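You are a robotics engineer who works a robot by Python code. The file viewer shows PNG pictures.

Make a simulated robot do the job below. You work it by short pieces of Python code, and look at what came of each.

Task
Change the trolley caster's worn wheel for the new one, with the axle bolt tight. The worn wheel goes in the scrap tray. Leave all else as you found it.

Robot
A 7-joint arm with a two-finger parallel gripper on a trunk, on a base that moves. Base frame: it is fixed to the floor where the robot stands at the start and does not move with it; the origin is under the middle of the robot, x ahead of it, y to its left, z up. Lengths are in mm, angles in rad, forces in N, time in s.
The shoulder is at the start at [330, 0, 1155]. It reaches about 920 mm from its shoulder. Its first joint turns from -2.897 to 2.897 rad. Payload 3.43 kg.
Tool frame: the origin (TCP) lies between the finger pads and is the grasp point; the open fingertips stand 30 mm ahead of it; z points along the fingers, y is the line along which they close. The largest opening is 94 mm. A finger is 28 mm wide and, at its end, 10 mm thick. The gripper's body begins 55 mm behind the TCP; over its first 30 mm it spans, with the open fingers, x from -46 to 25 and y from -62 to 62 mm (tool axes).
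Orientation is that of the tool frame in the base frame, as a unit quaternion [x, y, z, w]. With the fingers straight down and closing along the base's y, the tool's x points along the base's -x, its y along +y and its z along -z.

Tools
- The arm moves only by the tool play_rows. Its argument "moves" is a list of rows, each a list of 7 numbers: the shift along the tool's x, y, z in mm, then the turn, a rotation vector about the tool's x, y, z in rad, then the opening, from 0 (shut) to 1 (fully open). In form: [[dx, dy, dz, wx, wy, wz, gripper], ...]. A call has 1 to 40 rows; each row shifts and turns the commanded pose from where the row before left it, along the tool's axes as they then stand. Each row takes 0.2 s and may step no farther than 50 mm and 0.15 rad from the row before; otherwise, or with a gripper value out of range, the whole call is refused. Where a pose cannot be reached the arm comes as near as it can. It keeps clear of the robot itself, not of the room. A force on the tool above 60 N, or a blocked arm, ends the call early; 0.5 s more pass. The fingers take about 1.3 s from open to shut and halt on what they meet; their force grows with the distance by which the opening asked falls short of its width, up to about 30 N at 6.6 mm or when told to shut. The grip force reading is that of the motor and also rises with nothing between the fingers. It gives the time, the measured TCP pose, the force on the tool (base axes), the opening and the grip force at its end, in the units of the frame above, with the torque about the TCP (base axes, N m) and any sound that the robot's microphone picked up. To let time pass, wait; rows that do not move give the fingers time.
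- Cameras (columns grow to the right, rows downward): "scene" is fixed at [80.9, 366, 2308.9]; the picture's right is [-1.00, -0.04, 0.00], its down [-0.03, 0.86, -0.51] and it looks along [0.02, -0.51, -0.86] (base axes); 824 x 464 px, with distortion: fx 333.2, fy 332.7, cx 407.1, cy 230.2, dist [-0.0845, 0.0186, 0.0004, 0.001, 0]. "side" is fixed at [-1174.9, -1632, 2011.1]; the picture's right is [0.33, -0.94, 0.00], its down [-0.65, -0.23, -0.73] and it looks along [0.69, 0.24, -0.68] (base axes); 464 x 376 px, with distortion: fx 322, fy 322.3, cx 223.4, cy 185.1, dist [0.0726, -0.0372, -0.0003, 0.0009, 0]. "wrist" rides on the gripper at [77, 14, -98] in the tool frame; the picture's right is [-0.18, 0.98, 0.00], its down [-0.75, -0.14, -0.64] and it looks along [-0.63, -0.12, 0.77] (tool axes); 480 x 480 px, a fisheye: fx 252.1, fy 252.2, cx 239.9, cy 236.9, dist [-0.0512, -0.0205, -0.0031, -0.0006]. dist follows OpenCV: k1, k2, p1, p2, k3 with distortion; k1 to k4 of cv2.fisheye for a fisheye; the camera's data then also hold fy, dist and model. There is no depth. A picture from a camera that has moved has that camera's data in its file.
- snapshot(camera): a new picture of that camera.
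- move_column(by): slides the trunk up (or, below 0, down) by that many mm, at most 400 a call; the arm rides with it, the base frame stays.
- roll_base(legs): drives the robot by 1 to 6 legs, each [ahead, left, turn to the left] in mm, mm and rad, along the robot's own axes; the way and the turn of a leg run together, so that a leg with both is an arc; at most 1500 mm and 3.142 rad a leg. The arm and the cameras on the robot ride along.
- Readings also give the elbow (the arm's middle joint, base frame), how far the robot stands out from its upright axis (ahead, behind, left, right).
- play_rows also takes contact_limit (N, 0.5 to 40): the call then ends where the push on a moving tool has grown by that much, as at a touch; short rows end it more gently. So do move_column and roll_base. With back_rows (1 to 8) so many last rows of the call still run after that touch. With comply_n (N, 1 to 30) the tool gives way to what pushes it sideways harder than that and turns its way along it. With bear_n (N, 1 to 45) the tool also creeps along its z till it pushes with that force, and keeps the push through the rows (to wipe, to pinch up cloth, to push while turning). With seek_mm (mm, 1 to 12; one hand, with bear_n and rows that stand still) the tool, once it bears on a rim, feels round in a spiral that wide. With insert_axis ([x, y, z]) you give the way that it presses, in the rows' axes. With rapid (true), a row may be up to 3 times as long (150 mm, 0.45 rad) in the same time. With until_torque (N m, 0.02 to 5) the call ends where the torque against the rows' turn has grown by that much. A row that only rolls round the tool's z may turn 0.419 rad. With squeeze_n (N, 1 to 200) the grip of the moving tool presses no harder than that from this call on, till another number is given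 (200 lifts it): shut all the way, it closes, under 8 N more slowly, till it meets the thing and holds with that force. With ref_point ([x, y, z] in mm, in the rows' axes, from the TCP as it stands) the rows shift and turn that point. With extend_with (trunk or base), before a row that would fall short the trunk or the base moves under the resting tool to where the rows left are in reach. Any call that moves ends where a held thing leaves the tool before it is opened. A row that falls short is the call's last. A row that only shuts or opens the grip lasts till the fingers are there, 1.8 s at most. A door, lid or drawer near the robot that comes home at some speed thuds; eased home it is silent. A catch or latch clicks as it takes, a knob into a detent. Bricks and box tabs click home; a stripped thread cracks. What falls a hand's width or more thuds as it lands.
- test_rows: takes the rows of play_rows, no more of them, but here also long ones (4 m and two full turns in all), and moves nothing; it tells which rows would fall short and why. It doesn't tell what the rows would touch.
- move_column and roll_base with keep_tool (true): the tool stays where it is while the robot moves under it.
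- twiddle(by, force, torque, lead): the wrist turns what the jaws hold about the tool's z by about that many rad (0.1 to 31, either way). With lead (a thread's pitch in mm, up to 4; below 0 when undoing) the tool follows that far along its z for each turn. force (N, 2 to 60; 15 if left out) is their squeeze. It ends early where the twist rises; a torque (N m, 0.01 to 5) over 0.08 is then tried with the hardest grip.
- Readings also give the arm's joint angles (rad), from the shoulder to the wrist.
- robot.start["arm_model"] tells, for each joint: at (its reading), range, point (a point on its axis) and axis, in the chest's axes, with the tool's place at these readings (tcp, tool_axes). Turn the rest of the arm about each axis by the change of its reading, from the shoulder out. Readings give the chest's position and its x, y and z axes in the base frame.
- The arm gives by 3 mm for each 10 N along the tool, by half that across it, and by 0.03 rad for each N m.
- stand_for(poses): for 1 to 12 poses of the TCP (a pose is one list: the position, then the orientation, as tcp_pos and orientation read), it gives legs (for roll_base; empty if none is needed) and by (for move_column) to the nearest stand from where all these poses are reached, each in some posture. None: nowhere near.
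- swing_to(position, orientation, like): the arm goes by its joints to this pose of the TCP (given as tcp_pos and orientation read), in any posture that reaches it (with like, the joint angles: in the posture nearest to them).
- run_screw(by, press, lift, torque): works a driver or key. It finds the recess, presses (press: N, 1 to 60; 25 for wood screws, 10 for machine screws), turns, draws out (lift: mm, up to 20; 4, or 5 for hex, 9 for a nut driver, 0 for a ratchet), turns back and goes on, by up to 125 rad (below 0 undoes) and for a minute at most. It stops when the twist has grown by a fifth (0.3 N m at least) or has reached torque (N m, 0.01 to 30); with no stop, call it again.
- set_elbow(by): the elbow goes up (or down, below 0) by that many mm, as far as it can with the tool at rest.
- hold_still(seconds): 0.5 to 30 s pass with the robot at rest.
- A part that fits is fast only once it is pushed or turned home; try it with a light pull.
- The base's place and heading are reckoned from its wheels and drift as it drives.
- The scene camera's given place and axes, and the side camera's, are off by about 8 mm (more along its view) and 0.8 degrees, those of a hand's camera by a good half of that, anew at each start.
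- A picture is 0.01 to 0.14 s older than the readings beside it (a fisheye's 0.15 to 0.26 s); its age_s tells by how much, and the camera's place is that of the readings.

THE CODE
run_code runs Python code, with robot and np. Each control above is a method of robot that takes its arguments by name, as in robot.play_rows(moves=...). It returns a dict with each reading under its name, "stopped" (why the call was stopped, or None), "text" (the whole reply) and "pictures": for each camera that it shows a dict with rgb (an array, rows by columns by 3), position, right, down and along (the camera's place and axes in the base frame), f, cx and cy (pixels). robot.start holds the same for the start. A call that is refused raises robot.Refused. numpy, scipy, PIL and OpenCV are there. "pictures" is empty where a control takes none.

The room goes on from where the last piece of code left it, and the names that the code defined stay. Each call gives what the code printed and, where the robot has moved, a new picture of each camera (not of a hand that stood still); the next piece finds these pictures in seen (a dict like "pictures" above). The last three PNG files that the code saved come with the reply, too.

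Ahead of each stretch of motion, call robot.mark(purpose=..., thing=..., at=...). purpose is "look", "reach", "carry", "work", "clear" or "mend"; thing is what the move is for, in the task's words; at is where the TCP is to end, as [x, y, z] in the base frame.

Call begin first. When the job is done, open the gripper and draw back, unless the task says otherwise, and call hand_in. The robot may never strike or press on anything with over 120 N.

Request:
begin()

```text
The code runs in /workdir/runs/start0.
clock: 0.0
tcp_pos: [328.2, 403.4, 1063.1]
orientation: [0.001, 1.0, 0.0, 0.001]
ft_force: [-0.8, 0.5, 0.8]
ft_torque: [-0.02, 0.0, 0.0]
gripper_width: 93.9
grasp_force: 0.0
joint angles: [-2.456, 1.452, 1.147, 1.89, -1.588, -2.011, 0.588]
elbow: [67.7, 261.4, 1127.2]
trunk travel left (down, up): [-350.0, 260.0]
robot x, y, heading: [-0.7, -2.4, -0.002]
stands out: [556.0, 450.0, 511.0, 290.0]
chest position: [329.3, -0.4, 1155.3]
chest axes: [[1.0, 0.0, 0.0], [0.0, 1.0, -0.0001], [0.0, 0.0001, 1.0]]
at 0 s; pictures: scene, wrist, side
```

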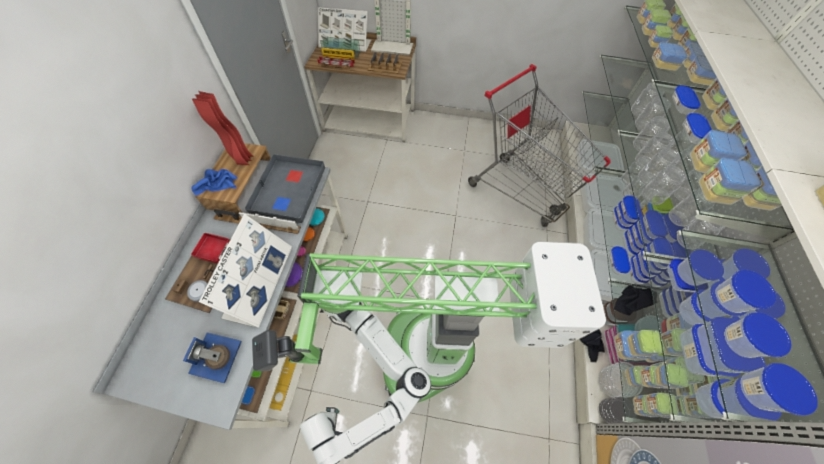

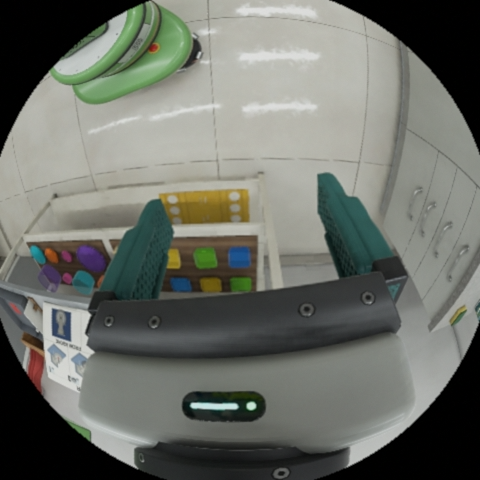

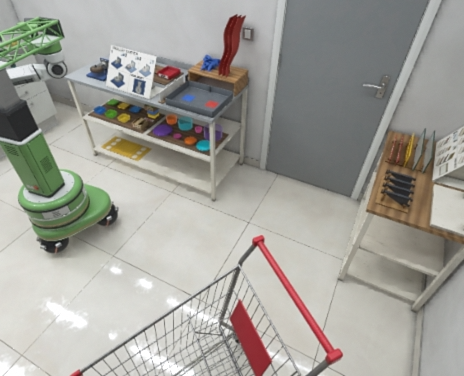

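```python
from PIL import Image
import cv2, json
print({k:(v if k!='pictures' else None) for k,v in robot.start.items()})
P=robot.start['pictures']
for k,v in P.items(): print(k,{a:b for a,b in v.items() if a!='rgb'})
def crop(img,box,s,name):
    im=Image.fromarray(img).crop(box); im=im.resize((int(im.width*s),int(im.height*s)),Image.LANCZOS); im.save(name)
crop(P['scene']['rgb'],(140,190,340,410),5,'a.png')
crop(P['side']['rgb'],(60,20,260,140),6,'b.png')
crop(P['wrist']['rgb'],(0,220,200,460),4,'c.png')
```

```text
{'stopped': None, 'text': 'clock: 0.0\ntcp_pos: [328.2, 403.4, 1063.1]\norientation: [0.001, 1.0, 0.0, 0.001]\nft_force: [-0.8, 0.5, 0.8]\nft_torque: [-0.02, 0.0, 0.0]\ngripper_width: 93.9\ngrasp_force: 0.0\njoint angles: [-2.456, 1.452, 1.147, 1.89, -1.588, -2.011, 0.588]\nelbow: [67.7, 261.4, 1127.2]\ntrunk travel left (down, up): [-350.0, 260.0]\nrobot x, y, heading: [-0.7, -2.4, -0.002]\nstands out: [556.0, 450.0, 511.0, 290.0]\nchest position: [329.3, -0.4, 1155.3]\nchest axes: [[1.0, 0.0, 0.0], [0.0, 1.0, -0.0001], [0.0, 0.0001, 1.0]]', 'clock': 0.0, 'tcp_pos': [328.2, 403.4, 1063.1], 'orientation': [0.001, 1.0, 0.0, 0.001], 'ft_force': [-0.8, 0.5, 0.8], 'ft_torque': [-0.02, 0.0, 0.0], 'gripper_width': 93.9, 'grasp_force': 0.0, 'joint angles': [-2.456, 1.452, 1.147, 1.89, -1.588, -2.011, 0.588], 'elbow': [67.7, 261.4, 1127.2], 'trunk travel left (down, up)': [-350.0, 260.0], 'robot x, y, heading': [-0.7, -2.4, -0.002], 'stands out': [556.0, 450.0, 511.0, 290.0], 'chest position': [329.3, -0.4, 1155.3], 'chest axes': [[1.0, 0.0, 0.0], [0.0, 1.0, -0.0001], [0.0, 0.0001, 1.0]], 'pictures': None, 'arm_model': {'at': [-2.45603, 1.45281, 1.14633, 1.88967, -1.58895, -2.0101, 0.58765], 'range': [[-2.86234, 2.86234], [-1.15192, 2.16421], [-2.56563, 2.56563],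 [0.03491, 2.56563], [-2.86234, 2.86234], [-2.00713, 2.00713], [-3.00197, 3.00197]], 'point': [[0.0, -0.2, 100.2], [0.0, -0.2, 0.2], [-85.6, 69.8, -12.9], [-265.0, 260.7, -28.1], [-206.7, 344.6, 17.3], [-2.4, 403.1, 112.4], [-2.4, 403.1, 42.4]], 'axis': [[0.0, 0.0001, -1.0], [0.6331, 0.7741, 0.0001], [-0.7687, 0.6287, -0.1177], [0.3438, 0.2509, -0.9049], [0.7532, 0.5018, 0.4253], [0.5545, -0.8322, -0.0001], [0.0, 0.0001, -1.0]], 'slides': [False, False, False, False, False, False, False], 'tcp': [-2.4, 403.1, -92.6], 'tool_axes': [[-1.0, -0.0001, 0.0], [-0.0001, 1.0, 0.0001], [0.0, 0.0001, -1.0]]}}
scene {'position': array([  80.9,  366. , 2308.9]), 'right': array([-0.9993, -0.0368,  0.    ]), 'down': array([-0.0316,  0.8572, -0.514 ]), 'along': array([ 0.0189, -0.5137, -0.8578]), 'f': 333.2, 'cx': 407.1, 'cy': 230.2, 'fy': 332.7, 'dist': array([-0.0845,  0.0186,  0.0004,  0.001 ,  0.    ]), 'model': 'radial', 'age_s': 0.055}
wrist {'position': array([ 250.7,  418.1, 1159.7]), 'right': array([1.846e-01, 9.828e-01, 4.000e-04]), 'down': array([ 0.7537, -0.1419,  0.6418]), 'along': array([ 0.6308, -0.1181, -0.7669]), 'f': 252.1, 'cx': 239.9, 'cy': 236.9, 'fy': 252.2, 'dist': array([-0.0512, -0.0205, -0.0031, -0.0006]), 'model': 'fisheye', 'age_s': 0.186}
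side {'position': array([-1174.9, -1632. ,  2011.1]), 'right': array([ 0.3307, -0.9437,  0.    ]), 'down': array([-0.6452, -0.2261, -0.7298]), 'along': array([ 0.6887,  0.2414, -0.6837]), 'f': 322.0, 'cx': 223.4, 'cy': 185.1, 'fy': 322.3, 'dist': array([ 0.0726, -0.0372, -0.0003,  0.0009,  0.    ]), 'model': 'radial', 'age_s': 0.057}
at 0 s; pictures: a.png, b.png, c.png
```

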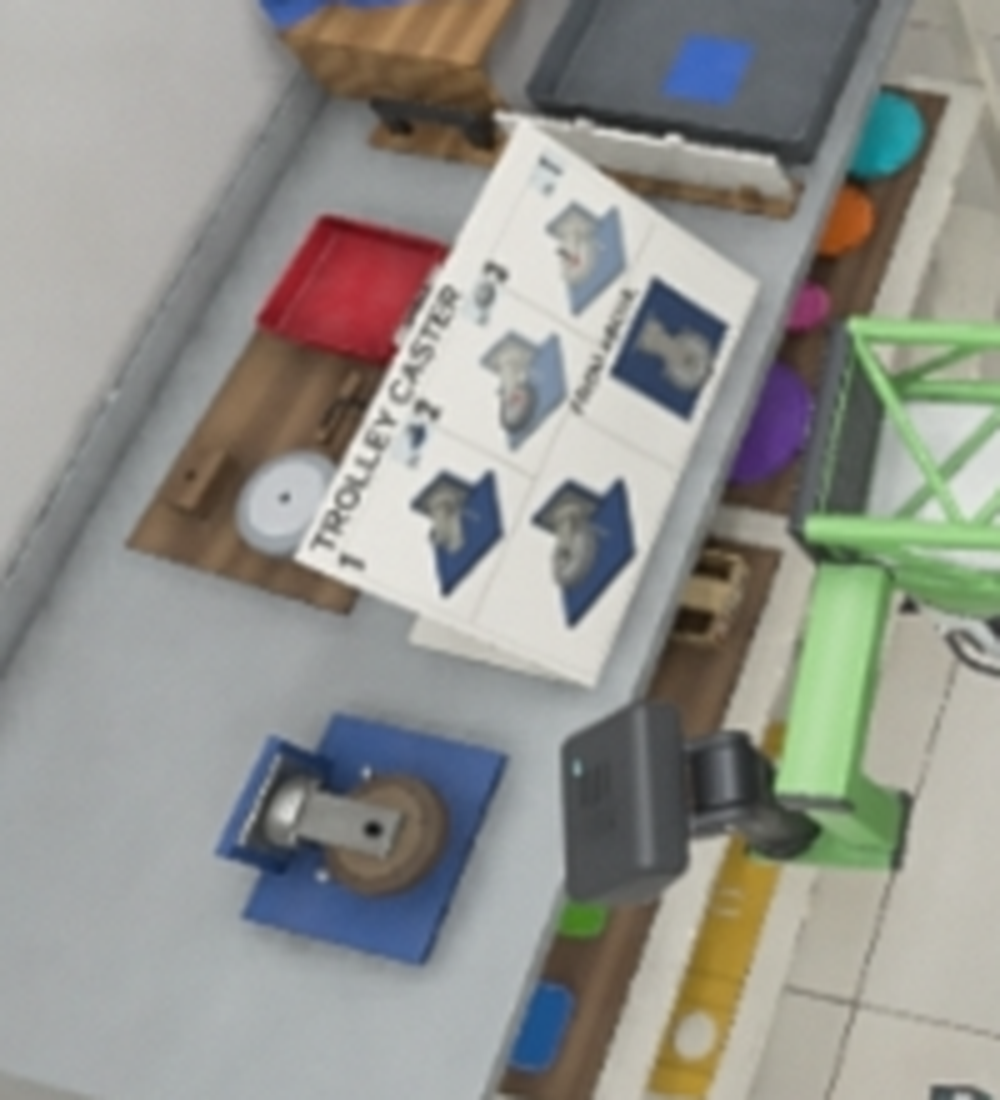

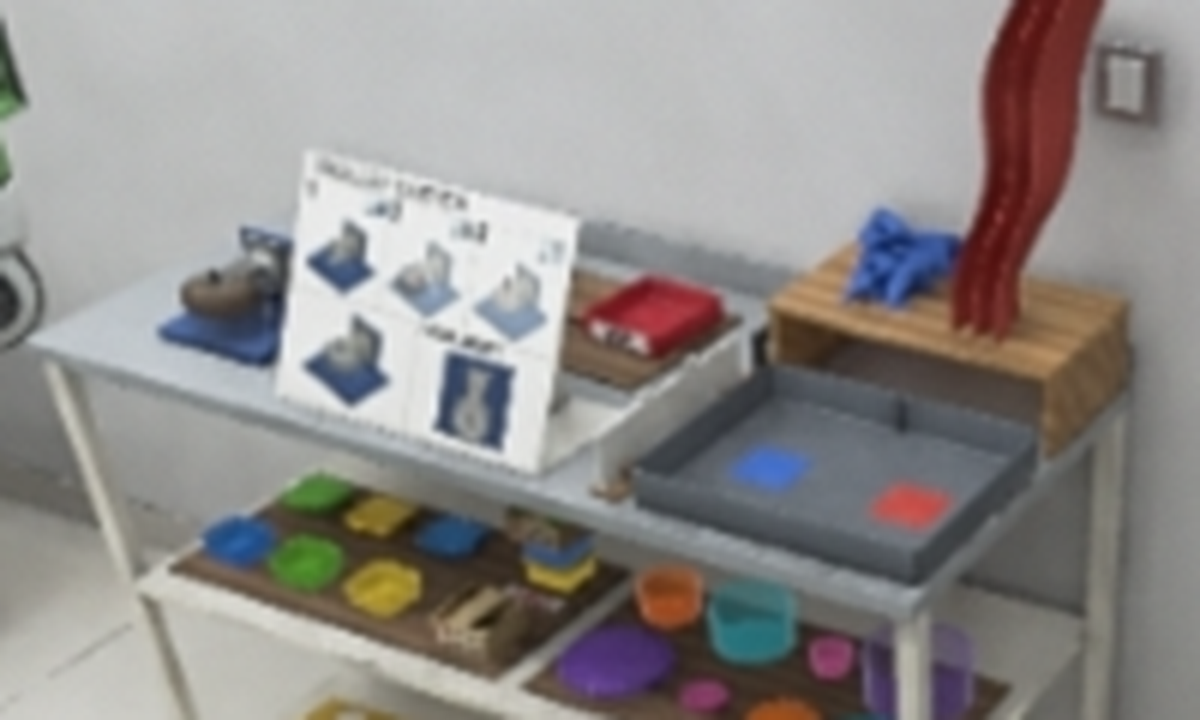

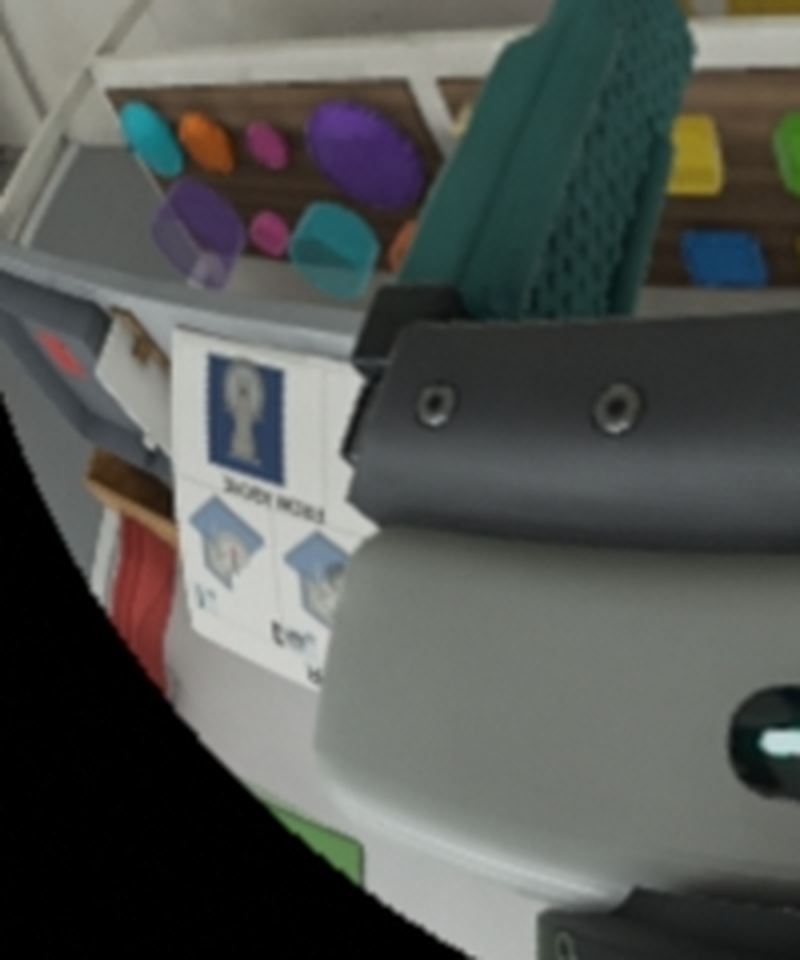

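```python
from scipy.spatial.transform import Rotation as Rot
from scipy.optimize import least_squares
np.set_printoptions(precision=3,suppress=True,linewidth=150)
def Kmat(c): return np.array([[c['f'],0,c['cx']],[0,c['fy'],c['cy']],[0,0,1.]])
def Rc(c):
    R=np.array([c['right'],c['down'],c['along']],float).T
    u,s,vt=np.linalg.svd(R); return u@vt
def ray(c,px):
    p=np.array(px,float).reshape(1,1,2)
    if c['model']=='fisheye':
        x=(p[0,0,0]-c['cx'])/c['f']; y=(p[0,0,1]-c['cy'])/c['fy']; td=np.hypot(x,y); th=td; k=c['dist']
        for i in range(30):
            g=th*(1+k[0]*th**2+k[1]*th**4+k[2]*th**6+k[3]*th**8)-td
            dg=1+3*k[0]*th**2+5*k[1]*th**4+7*k[2]*th**6+9*k[3]*th**8
            th-=g/dg
        d=np.array([np.sin(th)*x/max(td,1e-9),np.sin(th)*y/max(td,1e-9),np.cos(th)])
    else:
        u=cv2.undistortPointsIter(p,Kmat(c),np.array(c['dist']),None,None,(cv2.TERM_CRITERIA_COUNT|cv2.TERM_CRITERIA_EPS,100,1e-9))[0,0]
        d=np.array([u[0],u[1],1.]); d/=np.linalg.norm(d)
    return np.array(c['position'],float),Rc(c)@d
def proj(c,X):
    X=np.atleast_2d(np.array(X,float)); q=(X-c['position'])@Rc(c)
    if c['model']=='fisheye':
        r=np.hypot(q[:,0],q[:,1]); th=np.arctan2(r,q[:,2]); k=c['dist']
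        td=th*(1+k[0]*th**2+k[1]*th**4+k[2]*th**6+k[3]*th**8)
        o=np.c_[c['cx']+c['f']*td*q[:,0]/np.maximum(r,1e-9),c['cy']+c['fy']*td*q[:,1]/np.maximum(r,1e-9)]
    else:
        o=cv2.projectPoints(q,np.zeros(3),np.zeros(3),Kmat(c),np.array(c['dist']))[0][:,0]
    return o if len(o)>1 else o[0]
def tri(*cp):
    A=np.zeros((3,3));b=np.zeros(3);rs=[ray(c,p) for c,p in cp]
    for o,d in rs:
        M=np.eye(3)-np.outer(d,d);A+=M;b+=M@o
    X=np.linalg.solve(A,b)
    return X,[round(float(np.linalg.norm(np.cross(X-o,d))),2) for o,d in rs]
def onz(c,px,z):
    o,d=ray(c,px); return o+d*(z-o[2])/d[2]
S=P['scene'];D=P['side']
s=lambda x,y:(140+x/5-.4,190+y/5-.4)
d=lambda x,y:(60+x/6-.42,20+y/6-.42)
for n,a,b in [('bolt',s(373,829),d(213,275)),('card TL',s(297,560),d(308,150)),('card TR',s(523,122),d(580,218)),('card BR',s(760,280),d(540,472)),('card BL',s(594,686),d(277,395)),('blue sq',s(709,70),d(770,467)),('bench corner',(230.5,429),d(30,343)),('plate front',s(424,962),d(160,330)),('plate front2',s(508,755),d(262,358)),('red',s(330,216),d(722,293))]:
    print(n,*tri((S,a),(D,b)))
```

```text
bolt [876.052 161.925 931.631] [2.6, 2.6]
card TL [ 906.557   -8.707 1099.814] [4.29, 4.29]
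card TR [ 840.781 -419.876 1098.687] [3.85, 3.85]
card BR [ 693.893 -400.745  846.122] [3.22, 3.22]
card BL [759.85   13.85  844.474] [2.68, 2.68]
blue sq [ 807.365 -657.425  843.626] [1.77, 1.77]
bench corner [784.576 420.159 833.709] [7.4, 7.4]
plate front [846.364 251.551 854.087] [5.1, 5.1]
plate front2 [821.388  78.203 853.774] [6.53, 6.53]
red [1148.174 -437.412  886.242] [5.5, 5.5]
at 0 s; pictures: none, as the robot has not moved
```

```python
def ortho(c,xr,yr,z,res,name=None,grid=50,img=None):
    # up = +x, left = +y
    xs=np.arange(xr[1],xr[0],-res); ys=np.arange(yr[1],yr[0],-res)
    X,Y=np.meshgrid(xs,ys,indexing='ij')
    uv=proj(c,np.c_[X.ravel(),Y.ravel(),np.full(X.size,z)]).reshape(X.shape+(2,)).astype(np.float32)
    im=cv2.remap(c['rgb'] if img is None else img,uv[...,0],uv[...,1],cv2.INTER_CUBIC).copy()
    if grid:
        for x in np.arange(np.ceil(xr[0]/grid)*grid,xr[1],grid):
            r=int(round((xr[1]-x)/res)); cv2.line(im,(0,r),(12,r),(255,255,0),1); cv2.putText(im,str(int(x)),(14,r+4),0,.4,(255,255,0),1)
            for y in np.arange(np.ceil(yr[0]/grid)*grid,yr[1],grid):
                cv2.circle(im,(int(round((yr[1]-y)/res)),r),1,(255,255,0),-1)
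        for y in np.arange(np.ceil(yr[0]/grid)*grid,yr[1],grid):
            cc=int(round((yr[1]-y)/res)); cv2.line(im,(cc,0),(cc,12),(255,255,0),1); cv2.putText(im,str(int(y)),(cc-12,24),0,.4,(255,255,0),1)
    if name: Image.fromarray(im).save(name)
    return im
ims=[robot.snapshot(camera='scene')['pictures']['scene']['rgb'].astype(float) for i in range(8)]
avg=np.mean(ims,0).astype(np.uint8)
ortho(S,(650,1350),(-600,500),845,0.9,'a.png',img=avg);
crop(avg,(155,225,245,315),11,'b.png')
crop(avg,(175,322,255,392),12,'c.png')
```

```text
at 0 s; pictures: a.png, b.png, c.png
```

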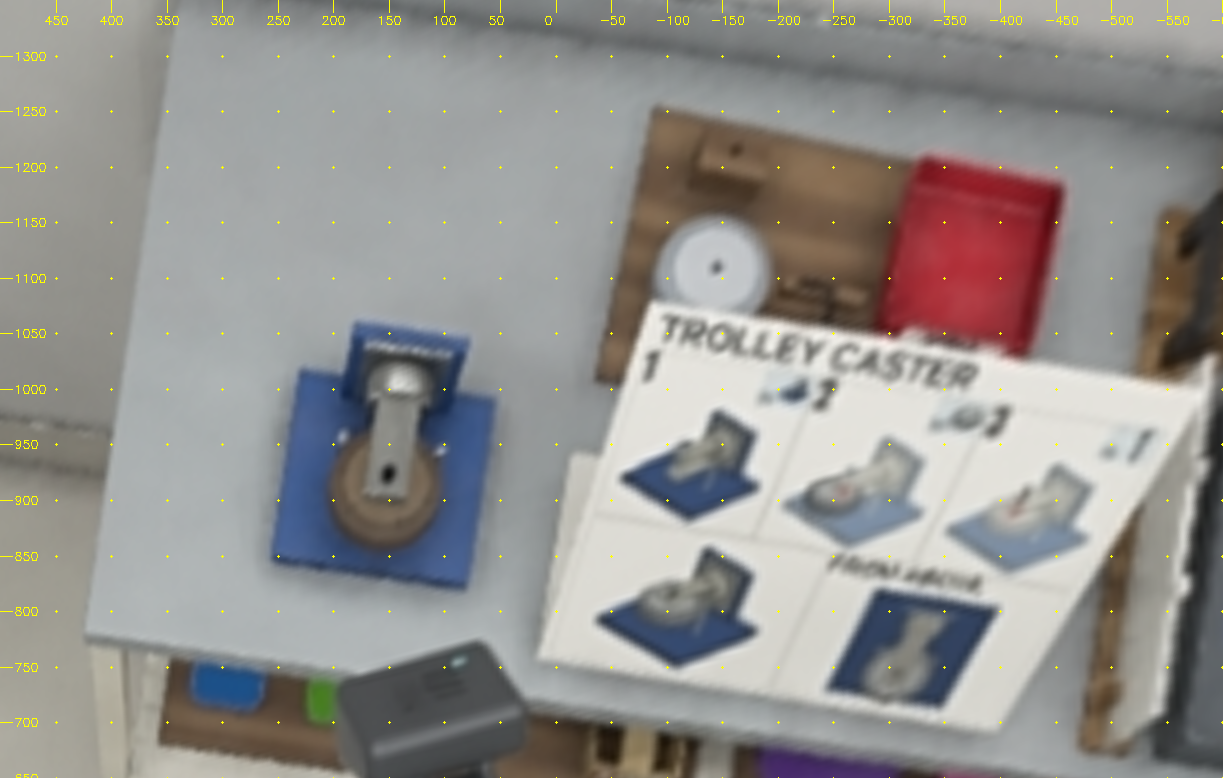

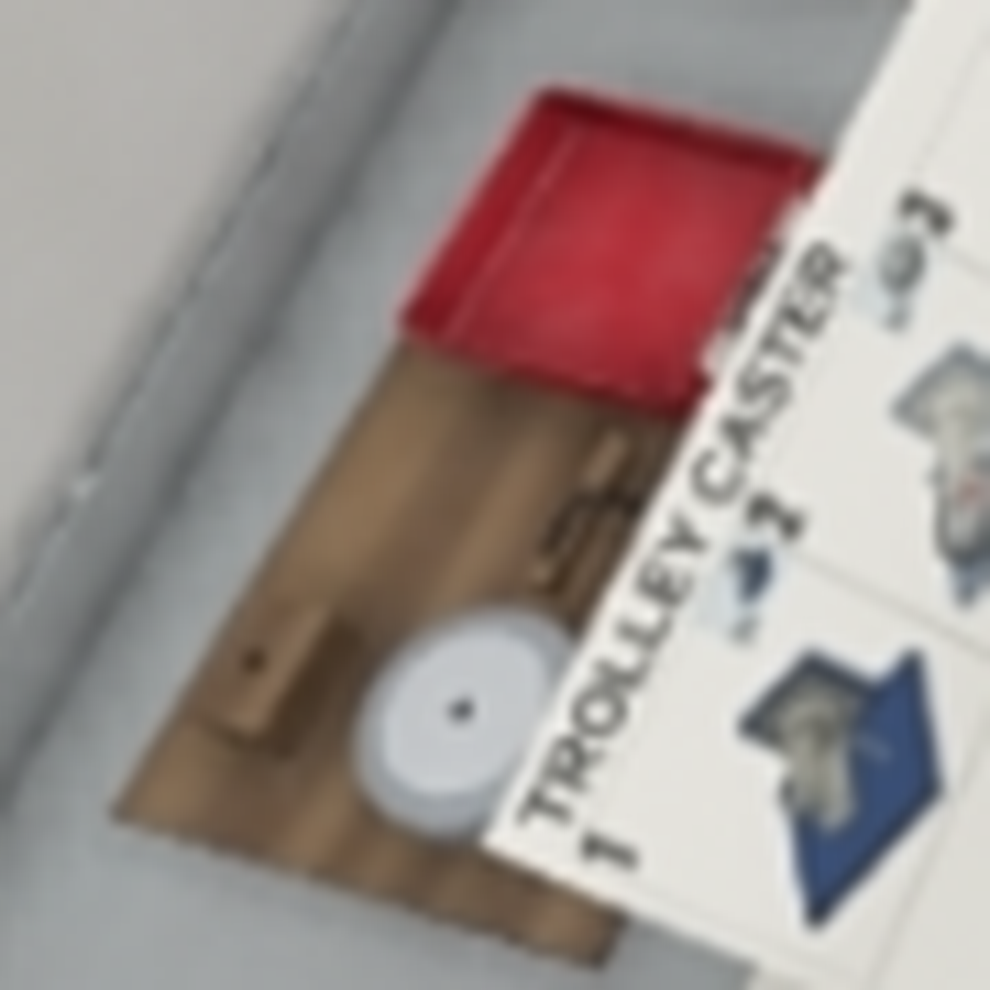

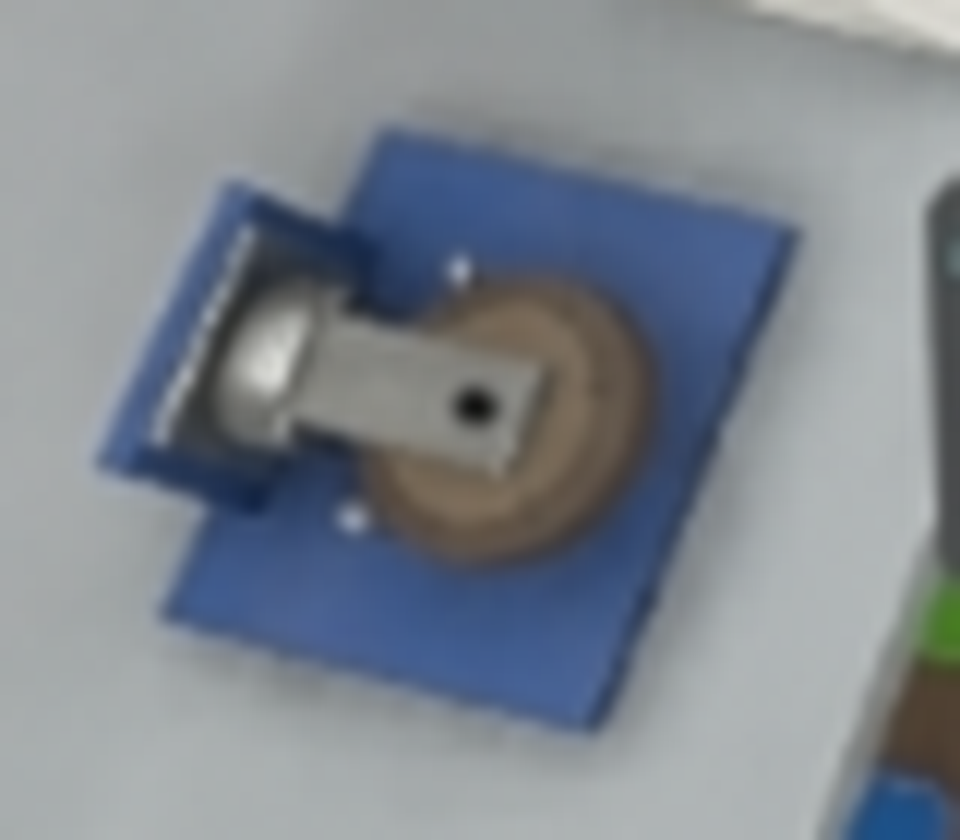

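```python
crop(avg,(240,230,620,464),3.2,'a.png')
crop(D['rgb'],(0,0,160,270),4,'b.png')
crop(P['wrist']['rgb'],(30,0,230,130),5,'c.png')
W0=P['wrist']
for px in [(90,104),(140,96),(185,66),(193,40),(200,52)]:
    print(px,onz(W0,px,130),onz(W0,px,60))
q=[0,1,0,0]
print(robot.stand_for(poses=[[876,162,950]+q,[1200,-160,900]+q,[1120,-370,880]+q,[1100,-230,870]+q]))
```

```text
(90, 104) [ 191.062 -268.669  130.   ] [ 187.008 -315.356   60.   ]
(140, 96) [262.927 -10.148 130.   ] [263.758 -39.261  60.   ]
(185, 66) [194.687 208.91  130.   ] [190.879 194.689  60.   ]
(193, 40) [ 82.181 264.495 130.   ] [ 70.725 254.053  60.   ]
(200, 52) [148.339 280.003 130.   ] [141.381 270.615  60.   ]
{'stopped': None, 'text': 'legs: [[300.0, -150.0, 0.0]]\nby: 0.0', 'legs': [[300.0, -150.0, 0.0]], 'by': 0.0, 'pictures': {}}
at 0 s; pictures: scene, wrist, side, a.png, b.png, c.png
```

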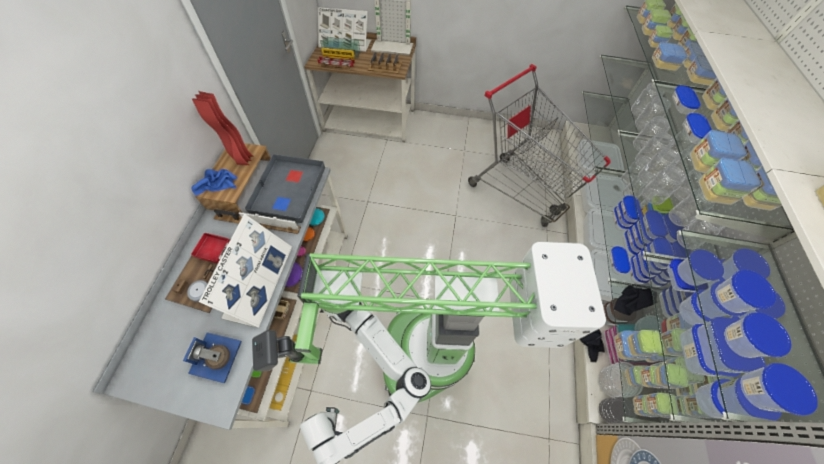

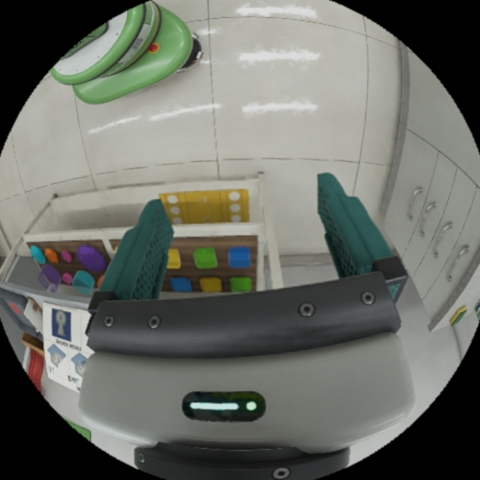

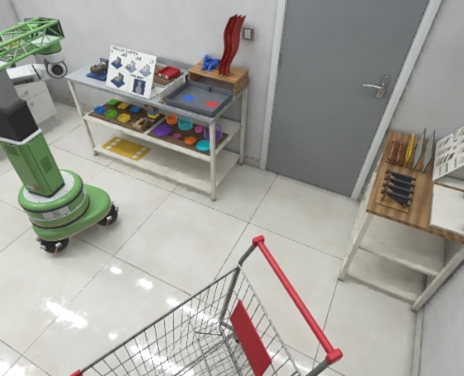

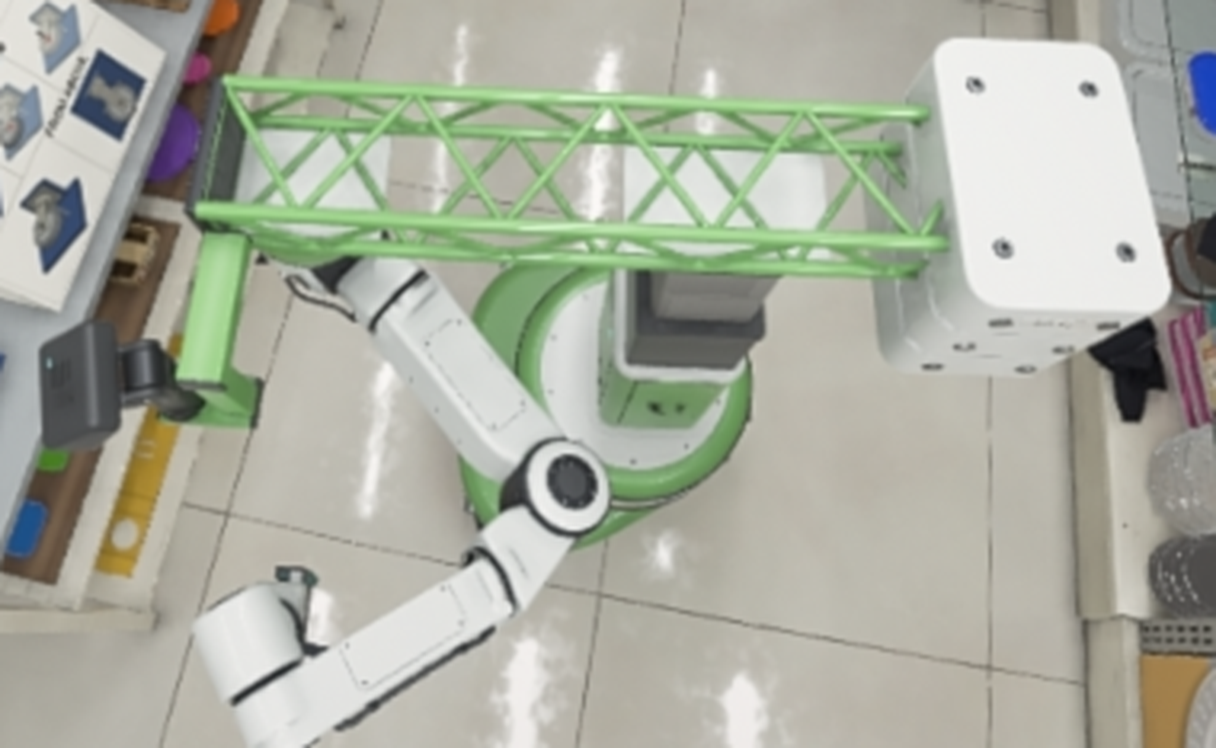

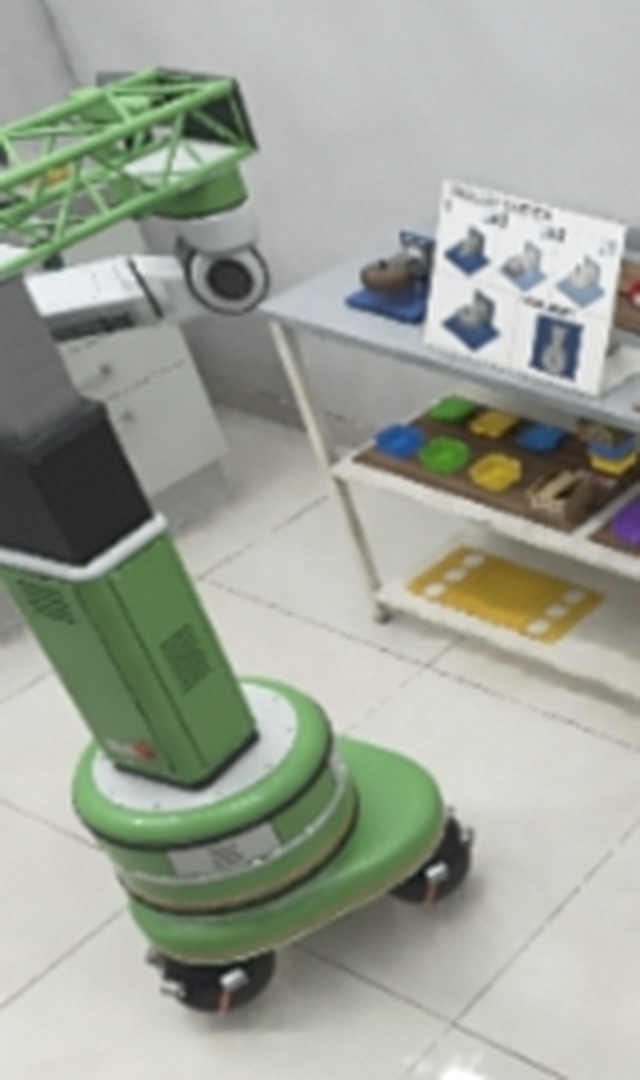

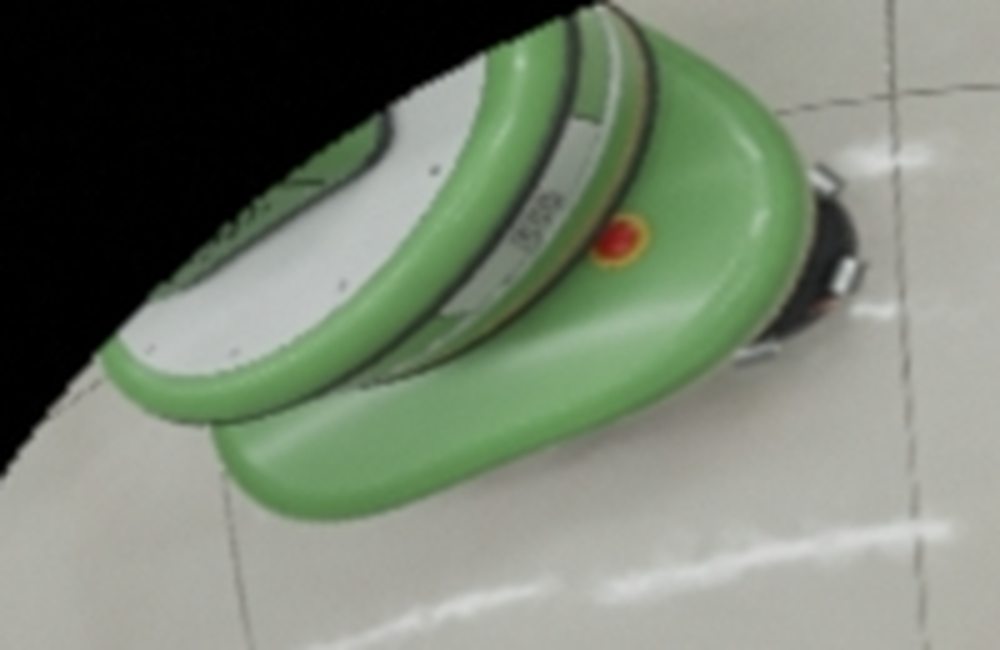

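```python
AM=robot.start['arm_model']
q0=np.array(AM['at']);AP=np.array(AM['point']);AX=np.array(AM['axis']);AX/=np.linalg.norm(AX,axis=1)[:,None];RG=np.array(AM['range'])
def fk(q,chest=(0,0,0),Rch=np.eye(3)):
    R=np.eye(3);t=np.zeros(3);pts=[]
    for i in range(7):
        pts.append(R@AP[i]+t)
        Ri=Rot.from_rotvec(AX[i]*(q[i]-q0[i])).as_matrix()
        t=R@(AP[i]-Ri@AP[i])+t;R=R@Ri
    p=R@np.array(AM['tcp'])+t;Rt=R@np.array(AM['tool_axes']).T
    return Rch@p+chest,Rch@Rt,np.array(pts)@Rch.T+chest
def ik(p,R,qi,chest,Rch=np.eye(3),w=3):
    qi=np.clip(qi,RG[:,0]+1e-3,RG[:,1]-1e-3)
    def f(q):
        a,b,_=fk(q,chest,Rch); return np.r_[a-p,300*Rot.from_matrix(b@R.T).as_rotvec(),w*(q-qi)]
    r=least_squares(f,qi,bounds=(RG[:,0],RG[:,1]))
    return r.x,np.linalg.norm(r.fun[:6])
last=robot.start
def pose(r=None):
    r=r or last
    return np.array(r['tcp_pos'],float),Rot.from_quat(r['orientation']).as_matrix()
def Rdown(yaw,pitch=0):
    # fingers down; yaw (deg) = heading the camera looks to; pitch (deg) leans the fingers toward that heading
    return Rot.from_euler('z',yaw,degrees=True).as_matrix()@Rot.from_euler('y',-pitch,degrees=True).as_matrix()@np.diag([-1.,1,-1])
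def quat(R): return list(Rot.from_matrix(R).as_quat())
def show(r,keys=('clock','tcp_pos','orientation','ft_force','ft_torque','gripper_width','grasp_force','joint angles','elbow','chest position','stopped')):
    print(r['text']); 
    if r.get('stopped'): print('STOPPED',r['stopped'])
grip=1.0
def mkrows(wps,start=None,step=40,rstep=0.12,g0=None,blend=0,ease=True):
    # wps: list of (p,R,g); a smooth path with rounded corners, cut into rows
    p0,R0=start or pose(); g0=grip if g0 is None else g0
    Ps=[np.array(p0,float)];Rs=[R0];Gs=[g0]
    for w in wps:
        Ps.append(np.array(w[0],float));Rs.append(Rs[-1] if w[1] is None else w[1]);Gs.append(Gs[-1] if len(w)<3 or w[2] is None else w[2])
    L=[max(np.linalg.norm(Ps[i+1]-Ps[i])/step,np.linalg.norm(Rot.from_matrix(Rs[i].T@Rs[i+1]).as_rotvec())/rstep,1e-6) for i in range(len(wps))]
    C=np.r_[0,np.cumsum(L)]
    def at(s):
        s=min(max(s,0),C[-1]);i=min(np.searchsorted(C,s,'right')-1,len(L)-1);u=(s-C[i])/L[i]
        return Ps[i]+u*(Ps[i+1]-Ps[i]),Rs[i]@Rot.from_rotvec(u*Rot.from_matrix(Rs[i].T@Rs[i+1]).as_rotvec()).as_matrix(),Gs[i]+u*(Gs[i+1]-Gs[i])
    def sm(s):
        h=min(blend,s,C[-1]-s)
        if h<=1e-9: return at(s)
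        a=[at(s+h*u) for u in np.linspace(-1,1,9)]
        return np.mean([x[0] for x in a],0),Rot.from_matrix([x[1] for x in a]).mean().as_matrix(),np.mean([x[2] for x in a])
    n=max(1,int(np.ceil(C[-1]-1e-6)))
    if ease and n>=3:
        wts=np.r_[.5,np.ones(n-1),.5]
    else: wts=np.ones(n)
    ss=np.cumsum(wts)/wts.sum()*C[-1]
    rows=[];p,R=Ps[0],Rs[0];path=[]
    for s_ in ss:
        p2,R2,g=sm(s_)
        rows.append([float(x) for x in np.r_[R.T@(p2-p),Rot.from_matrix(R.T@R2).as_rotvec(),np.clip(g,0,1)]]);p,R=p2,R2;path.append((p,R))
    mkrows.path=path
    return rows
def play(rows,quiet=False,**kw):
    global last,grip
    r=robot.play_rows(moves=rows,**kw);last=r;grip=rows[-1][6]
    if not quiet: show(r)
    return r
def go(wps,step=40,rstep=0.12,blend=0,start=None,quiet=False,**kw):
    return play(mkrows(wps,start=start,step=step,rstep=rstep,blend=blend),quiet=quiet,**kw)
print(fk(q0,np.array([329.3,-.4,1155.3]))[2])
for ch in [(650,-60,1355),(680,-60,1400)]:
    ch=np.array(ch,float);q=q0.copy();print(ch)
    seq=[((650,343,1263),Rdown(0)),((760,260,1150),Rdown(-9)),((876,162,1000),Rdown(-9)),((1000,50,1100),Rdown(-30)),((1100,-100,1050),Rdown(-60)),((1090,-230,880),Rdown(-90)),((1190,-160,890),Rdown(-90)),((1110,-370,900),Rdown(-90))]
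    for p,R in seq:
        q,e=ik(np.array(p,float),R,q,ch);pts=fk(q,ch)[2];print(p,q,round(e,1),pts[3].round(),pts[5].round())
```

```text
[[ 329.3   -0.6 1255.5]
 [ 329.3   -0.6 1155.5]
 [ 243.7   69.4 1142.4]
 [  64.3  260.3 1127.2]
 [ 122.6  344.2 1172.6]
 [ 326.9  402.7 1267.7]
 [ 326.9  402.7 1197.7]]
[ 650.  -60. 1355.]
(650, 343, 1263) [-2.451  1.457  1.148  1.889 -1.592 -2.007  0.581] 0.0 [ 386.  202. 1328.] [ 650.  343. 1468.]
(760, 260, 1150) [-2.274  1.266  1.363  2.164 -1.424 -1.908  0.324] 0.0 [ 447.  235. 1251.] [ 760.  260. 1355.]
(876, 162, 1000) [-1.993  0.983  1.671  2.156 -1.02  -1.81   0.032] 0.0 [ 558.  235. 1146.] [ 876.  162. 1205.]
(1000, 50, 1100) [-1.334  1.146  1.405  2.068 -1.258 -1.905 -0.121] 0.0 [ 766.  262. 1208.] [1000.   50. 1305.]
(1100, -100, 1050) [-0.827  1.156  1.448  1.744 -1.177 -1.752  0.192] 0.0 [ 909.  166. 1210.] [1100. -100. 1255.]
(1090, -230, 880) [-0.509  0.984  1.633  1.43  -0.994 -1.441  0.592] 0.0 [ 937.   57. 1148.] [1090. -230. 1085.]
(1190, -160, 890) [-0.486  1.057  1.526  1.099 -1.089 -1.381  0.923] 0.0 [ 954.   58. 1174.] [1190. -160. 1095.]
(1110, -370, 900) [-0.068  1.046  1.47   1.098 -1.058 -1.42   0.529] 0.0 [ 975.  -75. 1173.] [1110. -370. 1105.]
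[ 680.  -60. 1400.]
(650, 343, 1263) [-2.548  1.38   1.214  1.921 -1.506 -1.969  0.675] 0.0 [ 396.  174. 1343.] [ 650.  343. 1468.]
(760, 260, 1150) [-2.408  1.177  1.452  2.188 -1.305 -1.888  0.444] 0.0 [ 449.  198. 1262.] [ 760.  260. 1355.]
(876, 162, 1000) [-2.18   0.884  1.791  2.16  -0.882 -1.784  0.175] 0.0 [ 549.  192. 1159.] [ 876.  162. 1205.]
(1000, 50, 1100) [-1.451  0.99   1.471  2.143 -1.107 -1.947 -0.049] 0.0 [ 754.  245. 1200.] [1000.   50. 1305.]
(1100, -100, 1050) [-0.899  1.007  1.476  1.82  -1.036 -1.782  0.211] 0.0 [ 906.  163. 1205.] [1100. -100. 1255.]
(1090, -230, 880) [-0.559  0.853  1.642  1.444 -0.861 -1.434  0.608] 0.0 [ 935.   55. 1154.] [1090. -230. 1085.]
(1190, -160, 890) [-0.531  0.943  1.519  1.14  -0.972 -1.362  0.915] 0.0 [ 959.   60. 1184.] [1190. -160. 1095.]
(1110, -370, 900) [-0.078  0.928  1.44   1.122 -0.935 -1.404  0.516] 0.0 [ 982.  -74. 1182.] [1110. -370. 1105.]
at 0 s; pictures: none, as the robot has not moved
```

```python
robot.mark(purpose='reach',thing='hex key on the parts board (stand at the bench)',at=[658,343,1293])
last=robot.move_column(by=230);show(last)
last=robot.roll_base(legs=[[330,-60,0]]);show(last)
```

```text
clock: 3.5
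tcp_pos: [327.3, 403.8, 1291.8]
orientation: [0.001, 1.0, 0.0, 0.001]
ft_force: [0.5, -1.2, -0.2]
ft_torque: [0.02, -0.01, 0.03]
gripper_width: 93.9
grasp_force: 0.0
joint angles: [-2.456, 1.456, 1.147, 1.888, -1.592, -2.009, 0.588]
elbow: [66.3, 260.1, 1359.5]
trunk travel left (down, up): [-580.0, 30.0]
robot x, y, heading: [-0.7, -2.4, -0.002]
stands out: [556.0, 450.0, 511.0, 290.0]
chest position: [330.6, 0.9, 1384.0]
chest axes: [[1.0, 0.0, 0.0], [0.0, 1.0, -0.0001], [0.0, 0.0001, 1.0]]
clock: 6.6
tcp_pos: [654.9, 348.1, 1291.9]
orientation: [-0.004, 1.0, 0.0, 0.0]
ft_force: [-0.1, 0.3, 0.8]
ft_torque: [0.0, -0.02, 0.0]
gripper_width: 93.9
grasp_force: 0.1
joint angles: [-2.456, 1.457, 1.147, 1.888, -1.592, -2.009, 0.588]
elbow: [391.1, 203.2, 1358.4]
trunk travel left (down, up): [-579.0, 31.0]
robot x, y, heading: [329.2, -59.7, 0.005]
stands out: [556.0, 450.0, 511.0, 312.0]
chest position: [660.8, -55.4, 1382.1]
chest axes: [[1.0, 0.0081, -0.0002], [-0.0081, 1.0, -0.0002], [0.0002, 0.0002, 1.0]]
at 7 s; pictures: scene, wrist, side
```

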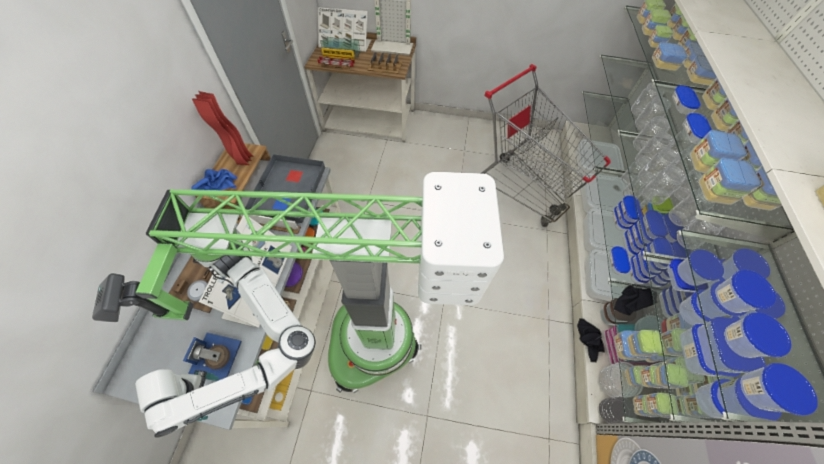

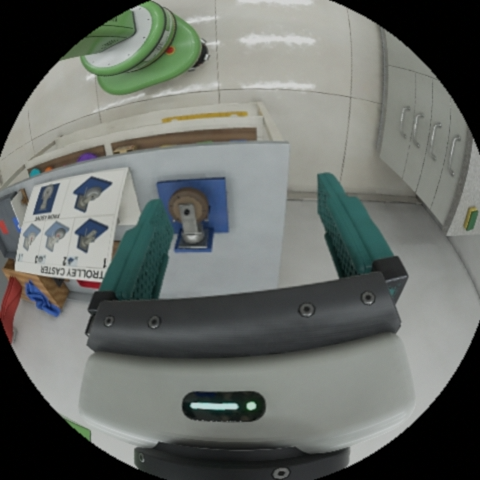

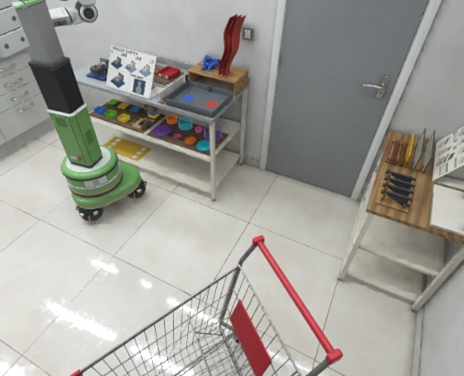

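```python
views={}
views['w1']=seen['wrist']
robot.mark(purpose='reach',thing='hex key (passing over the caster)',at=[850,190,1060])
r=go([((850,190,1060),Rdown(-12),1.0)])
```

```text
clock: 9.1
tcp_pos: [848.0, 190.9, 1061.0]
orientation: [0.103, 0.995, 0.002, 0.0]
ft_force: [-0.2, 0.8, -0.8]
ft_torque: [0.01, 0.03, 0.0]
gripper_width: 93.9
grasp_force: 0.1
joint angles: [-2.042, 1.299, 1.777, 2.199, -1.227, -1.569, 0.03]
elbow: [529.3, 278.8, 1279.1]
joints allow a turn about the tool's z of: [3.142, -3.142]
trunk travel left (down, up): [-579.0, 31.0]
robot x, y, heading: [328.7, -59.6, 0.005]
stands out: [568.0, 450.0, 407.0, 312.0]
chest position: [660.5, -55.4, 1386.6]
chest axes: [[1.0, 0.0082, 0.0], [-0.0082, 1.0, -0.0001], [0.0, 0.0001, 1.0]]
at 9 s; pictures: scene, wrist, side
```

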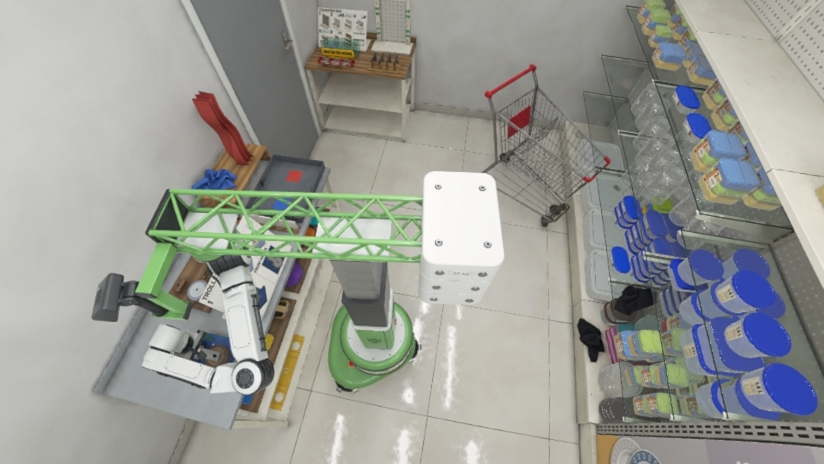

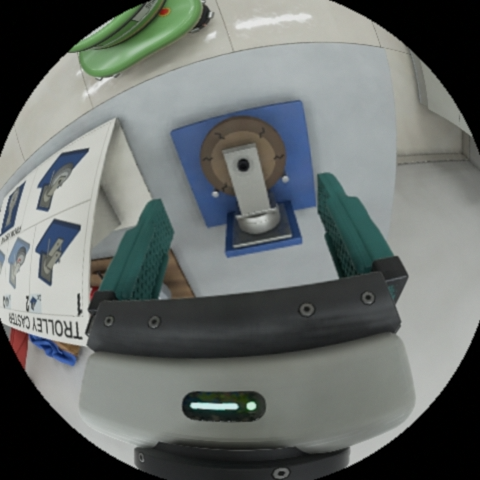

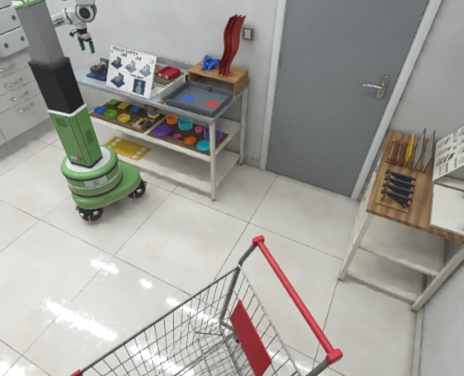

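```python
def snap(cam='wrist',n=6):
    rs=[robot.snapshot(camera=cam) for i in range(n)]
    c=dict(rs[-1]['pictures'][cam]);c['rgb']=np.mean([r['pictures'][cam]['rgb'].astype(float) for r in rs],0).round().astype(np.uint8)
    if 'tcp_pos' in rs[-1]: c['tool']=pose(rs[-1])
    else: c['tool']=pose()
    return c
views['w2']=snap()
def zoom(c,box,s,name,gamma=1.0,ticks=10):
    a=c['rgb'] if isinstance(c,dict) else c
    a=(255*(a/255.)**gamma).astype(np.uint8)
    im=np.array(Image.fromarray(a).crop(box).resize((int((box[2]-box[0])*s),int((box[3]-box[1])*s)),Image.BICUBIC))
    if ticks:
        for x in range(int(np.ceil(box[0]/ticks))*ticks,box[2],ticks):
            u=int((x-box[0]+.5)*s);cv2.line(im,(u,0),(u,8),(255,255,0),1);cv2.putText(im,str(x),(u-12,20),0,.38,(255,255,0),1)
        for y in range(int(np.ceil(box[1]/ticks))*ticks,box[3],ticks):
            v=int((y-box[1]+.5)*s);cv2.line(im,(0,v),(8,v),(255,255,0),1);cv2.putText(im,str(y),(10,v+4),0,.38,(255,255,0),1)
    if name: Image.fromarray(im).save(name)
    return im
zoom(views['w2'],(160,90,330,265),6,'a.png')
zoom(views['w1'],(145,165,245,265),10,'b.png')
zoom(views['w2'],(0,110,140,350),4.5,'c.png')
print({k:v for k,v in views['w2'].items() if k!='rgb'})
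```

```text
{'position': array([ 775.5,  219.9, 1159.2]), 'right': array([0.382, 0.924, 0.002]), 'down': array([ 0.708, -0.294,  0.643]), 'along': array([ 0.594, -0.244, -0.766]), 'f': 252.1, 'cx': 239.9, 'cy': 236.9, 'fy': 252.2, 'dist': array([-0.051, -0.021, -0.003, -0.001]), 'model': 'fisheye', 'age_s': 0.184, 'tool': (array([ 848. ,  190.9, 1061. ]), array([[-0.979,  0.205,  0.   ],
       [ 0.205,  0.979,  0.004],
       [ 0.   ,  0.004, -1.   ]]))}
at 9 s; pictures: a.png, b.png, c.png
```

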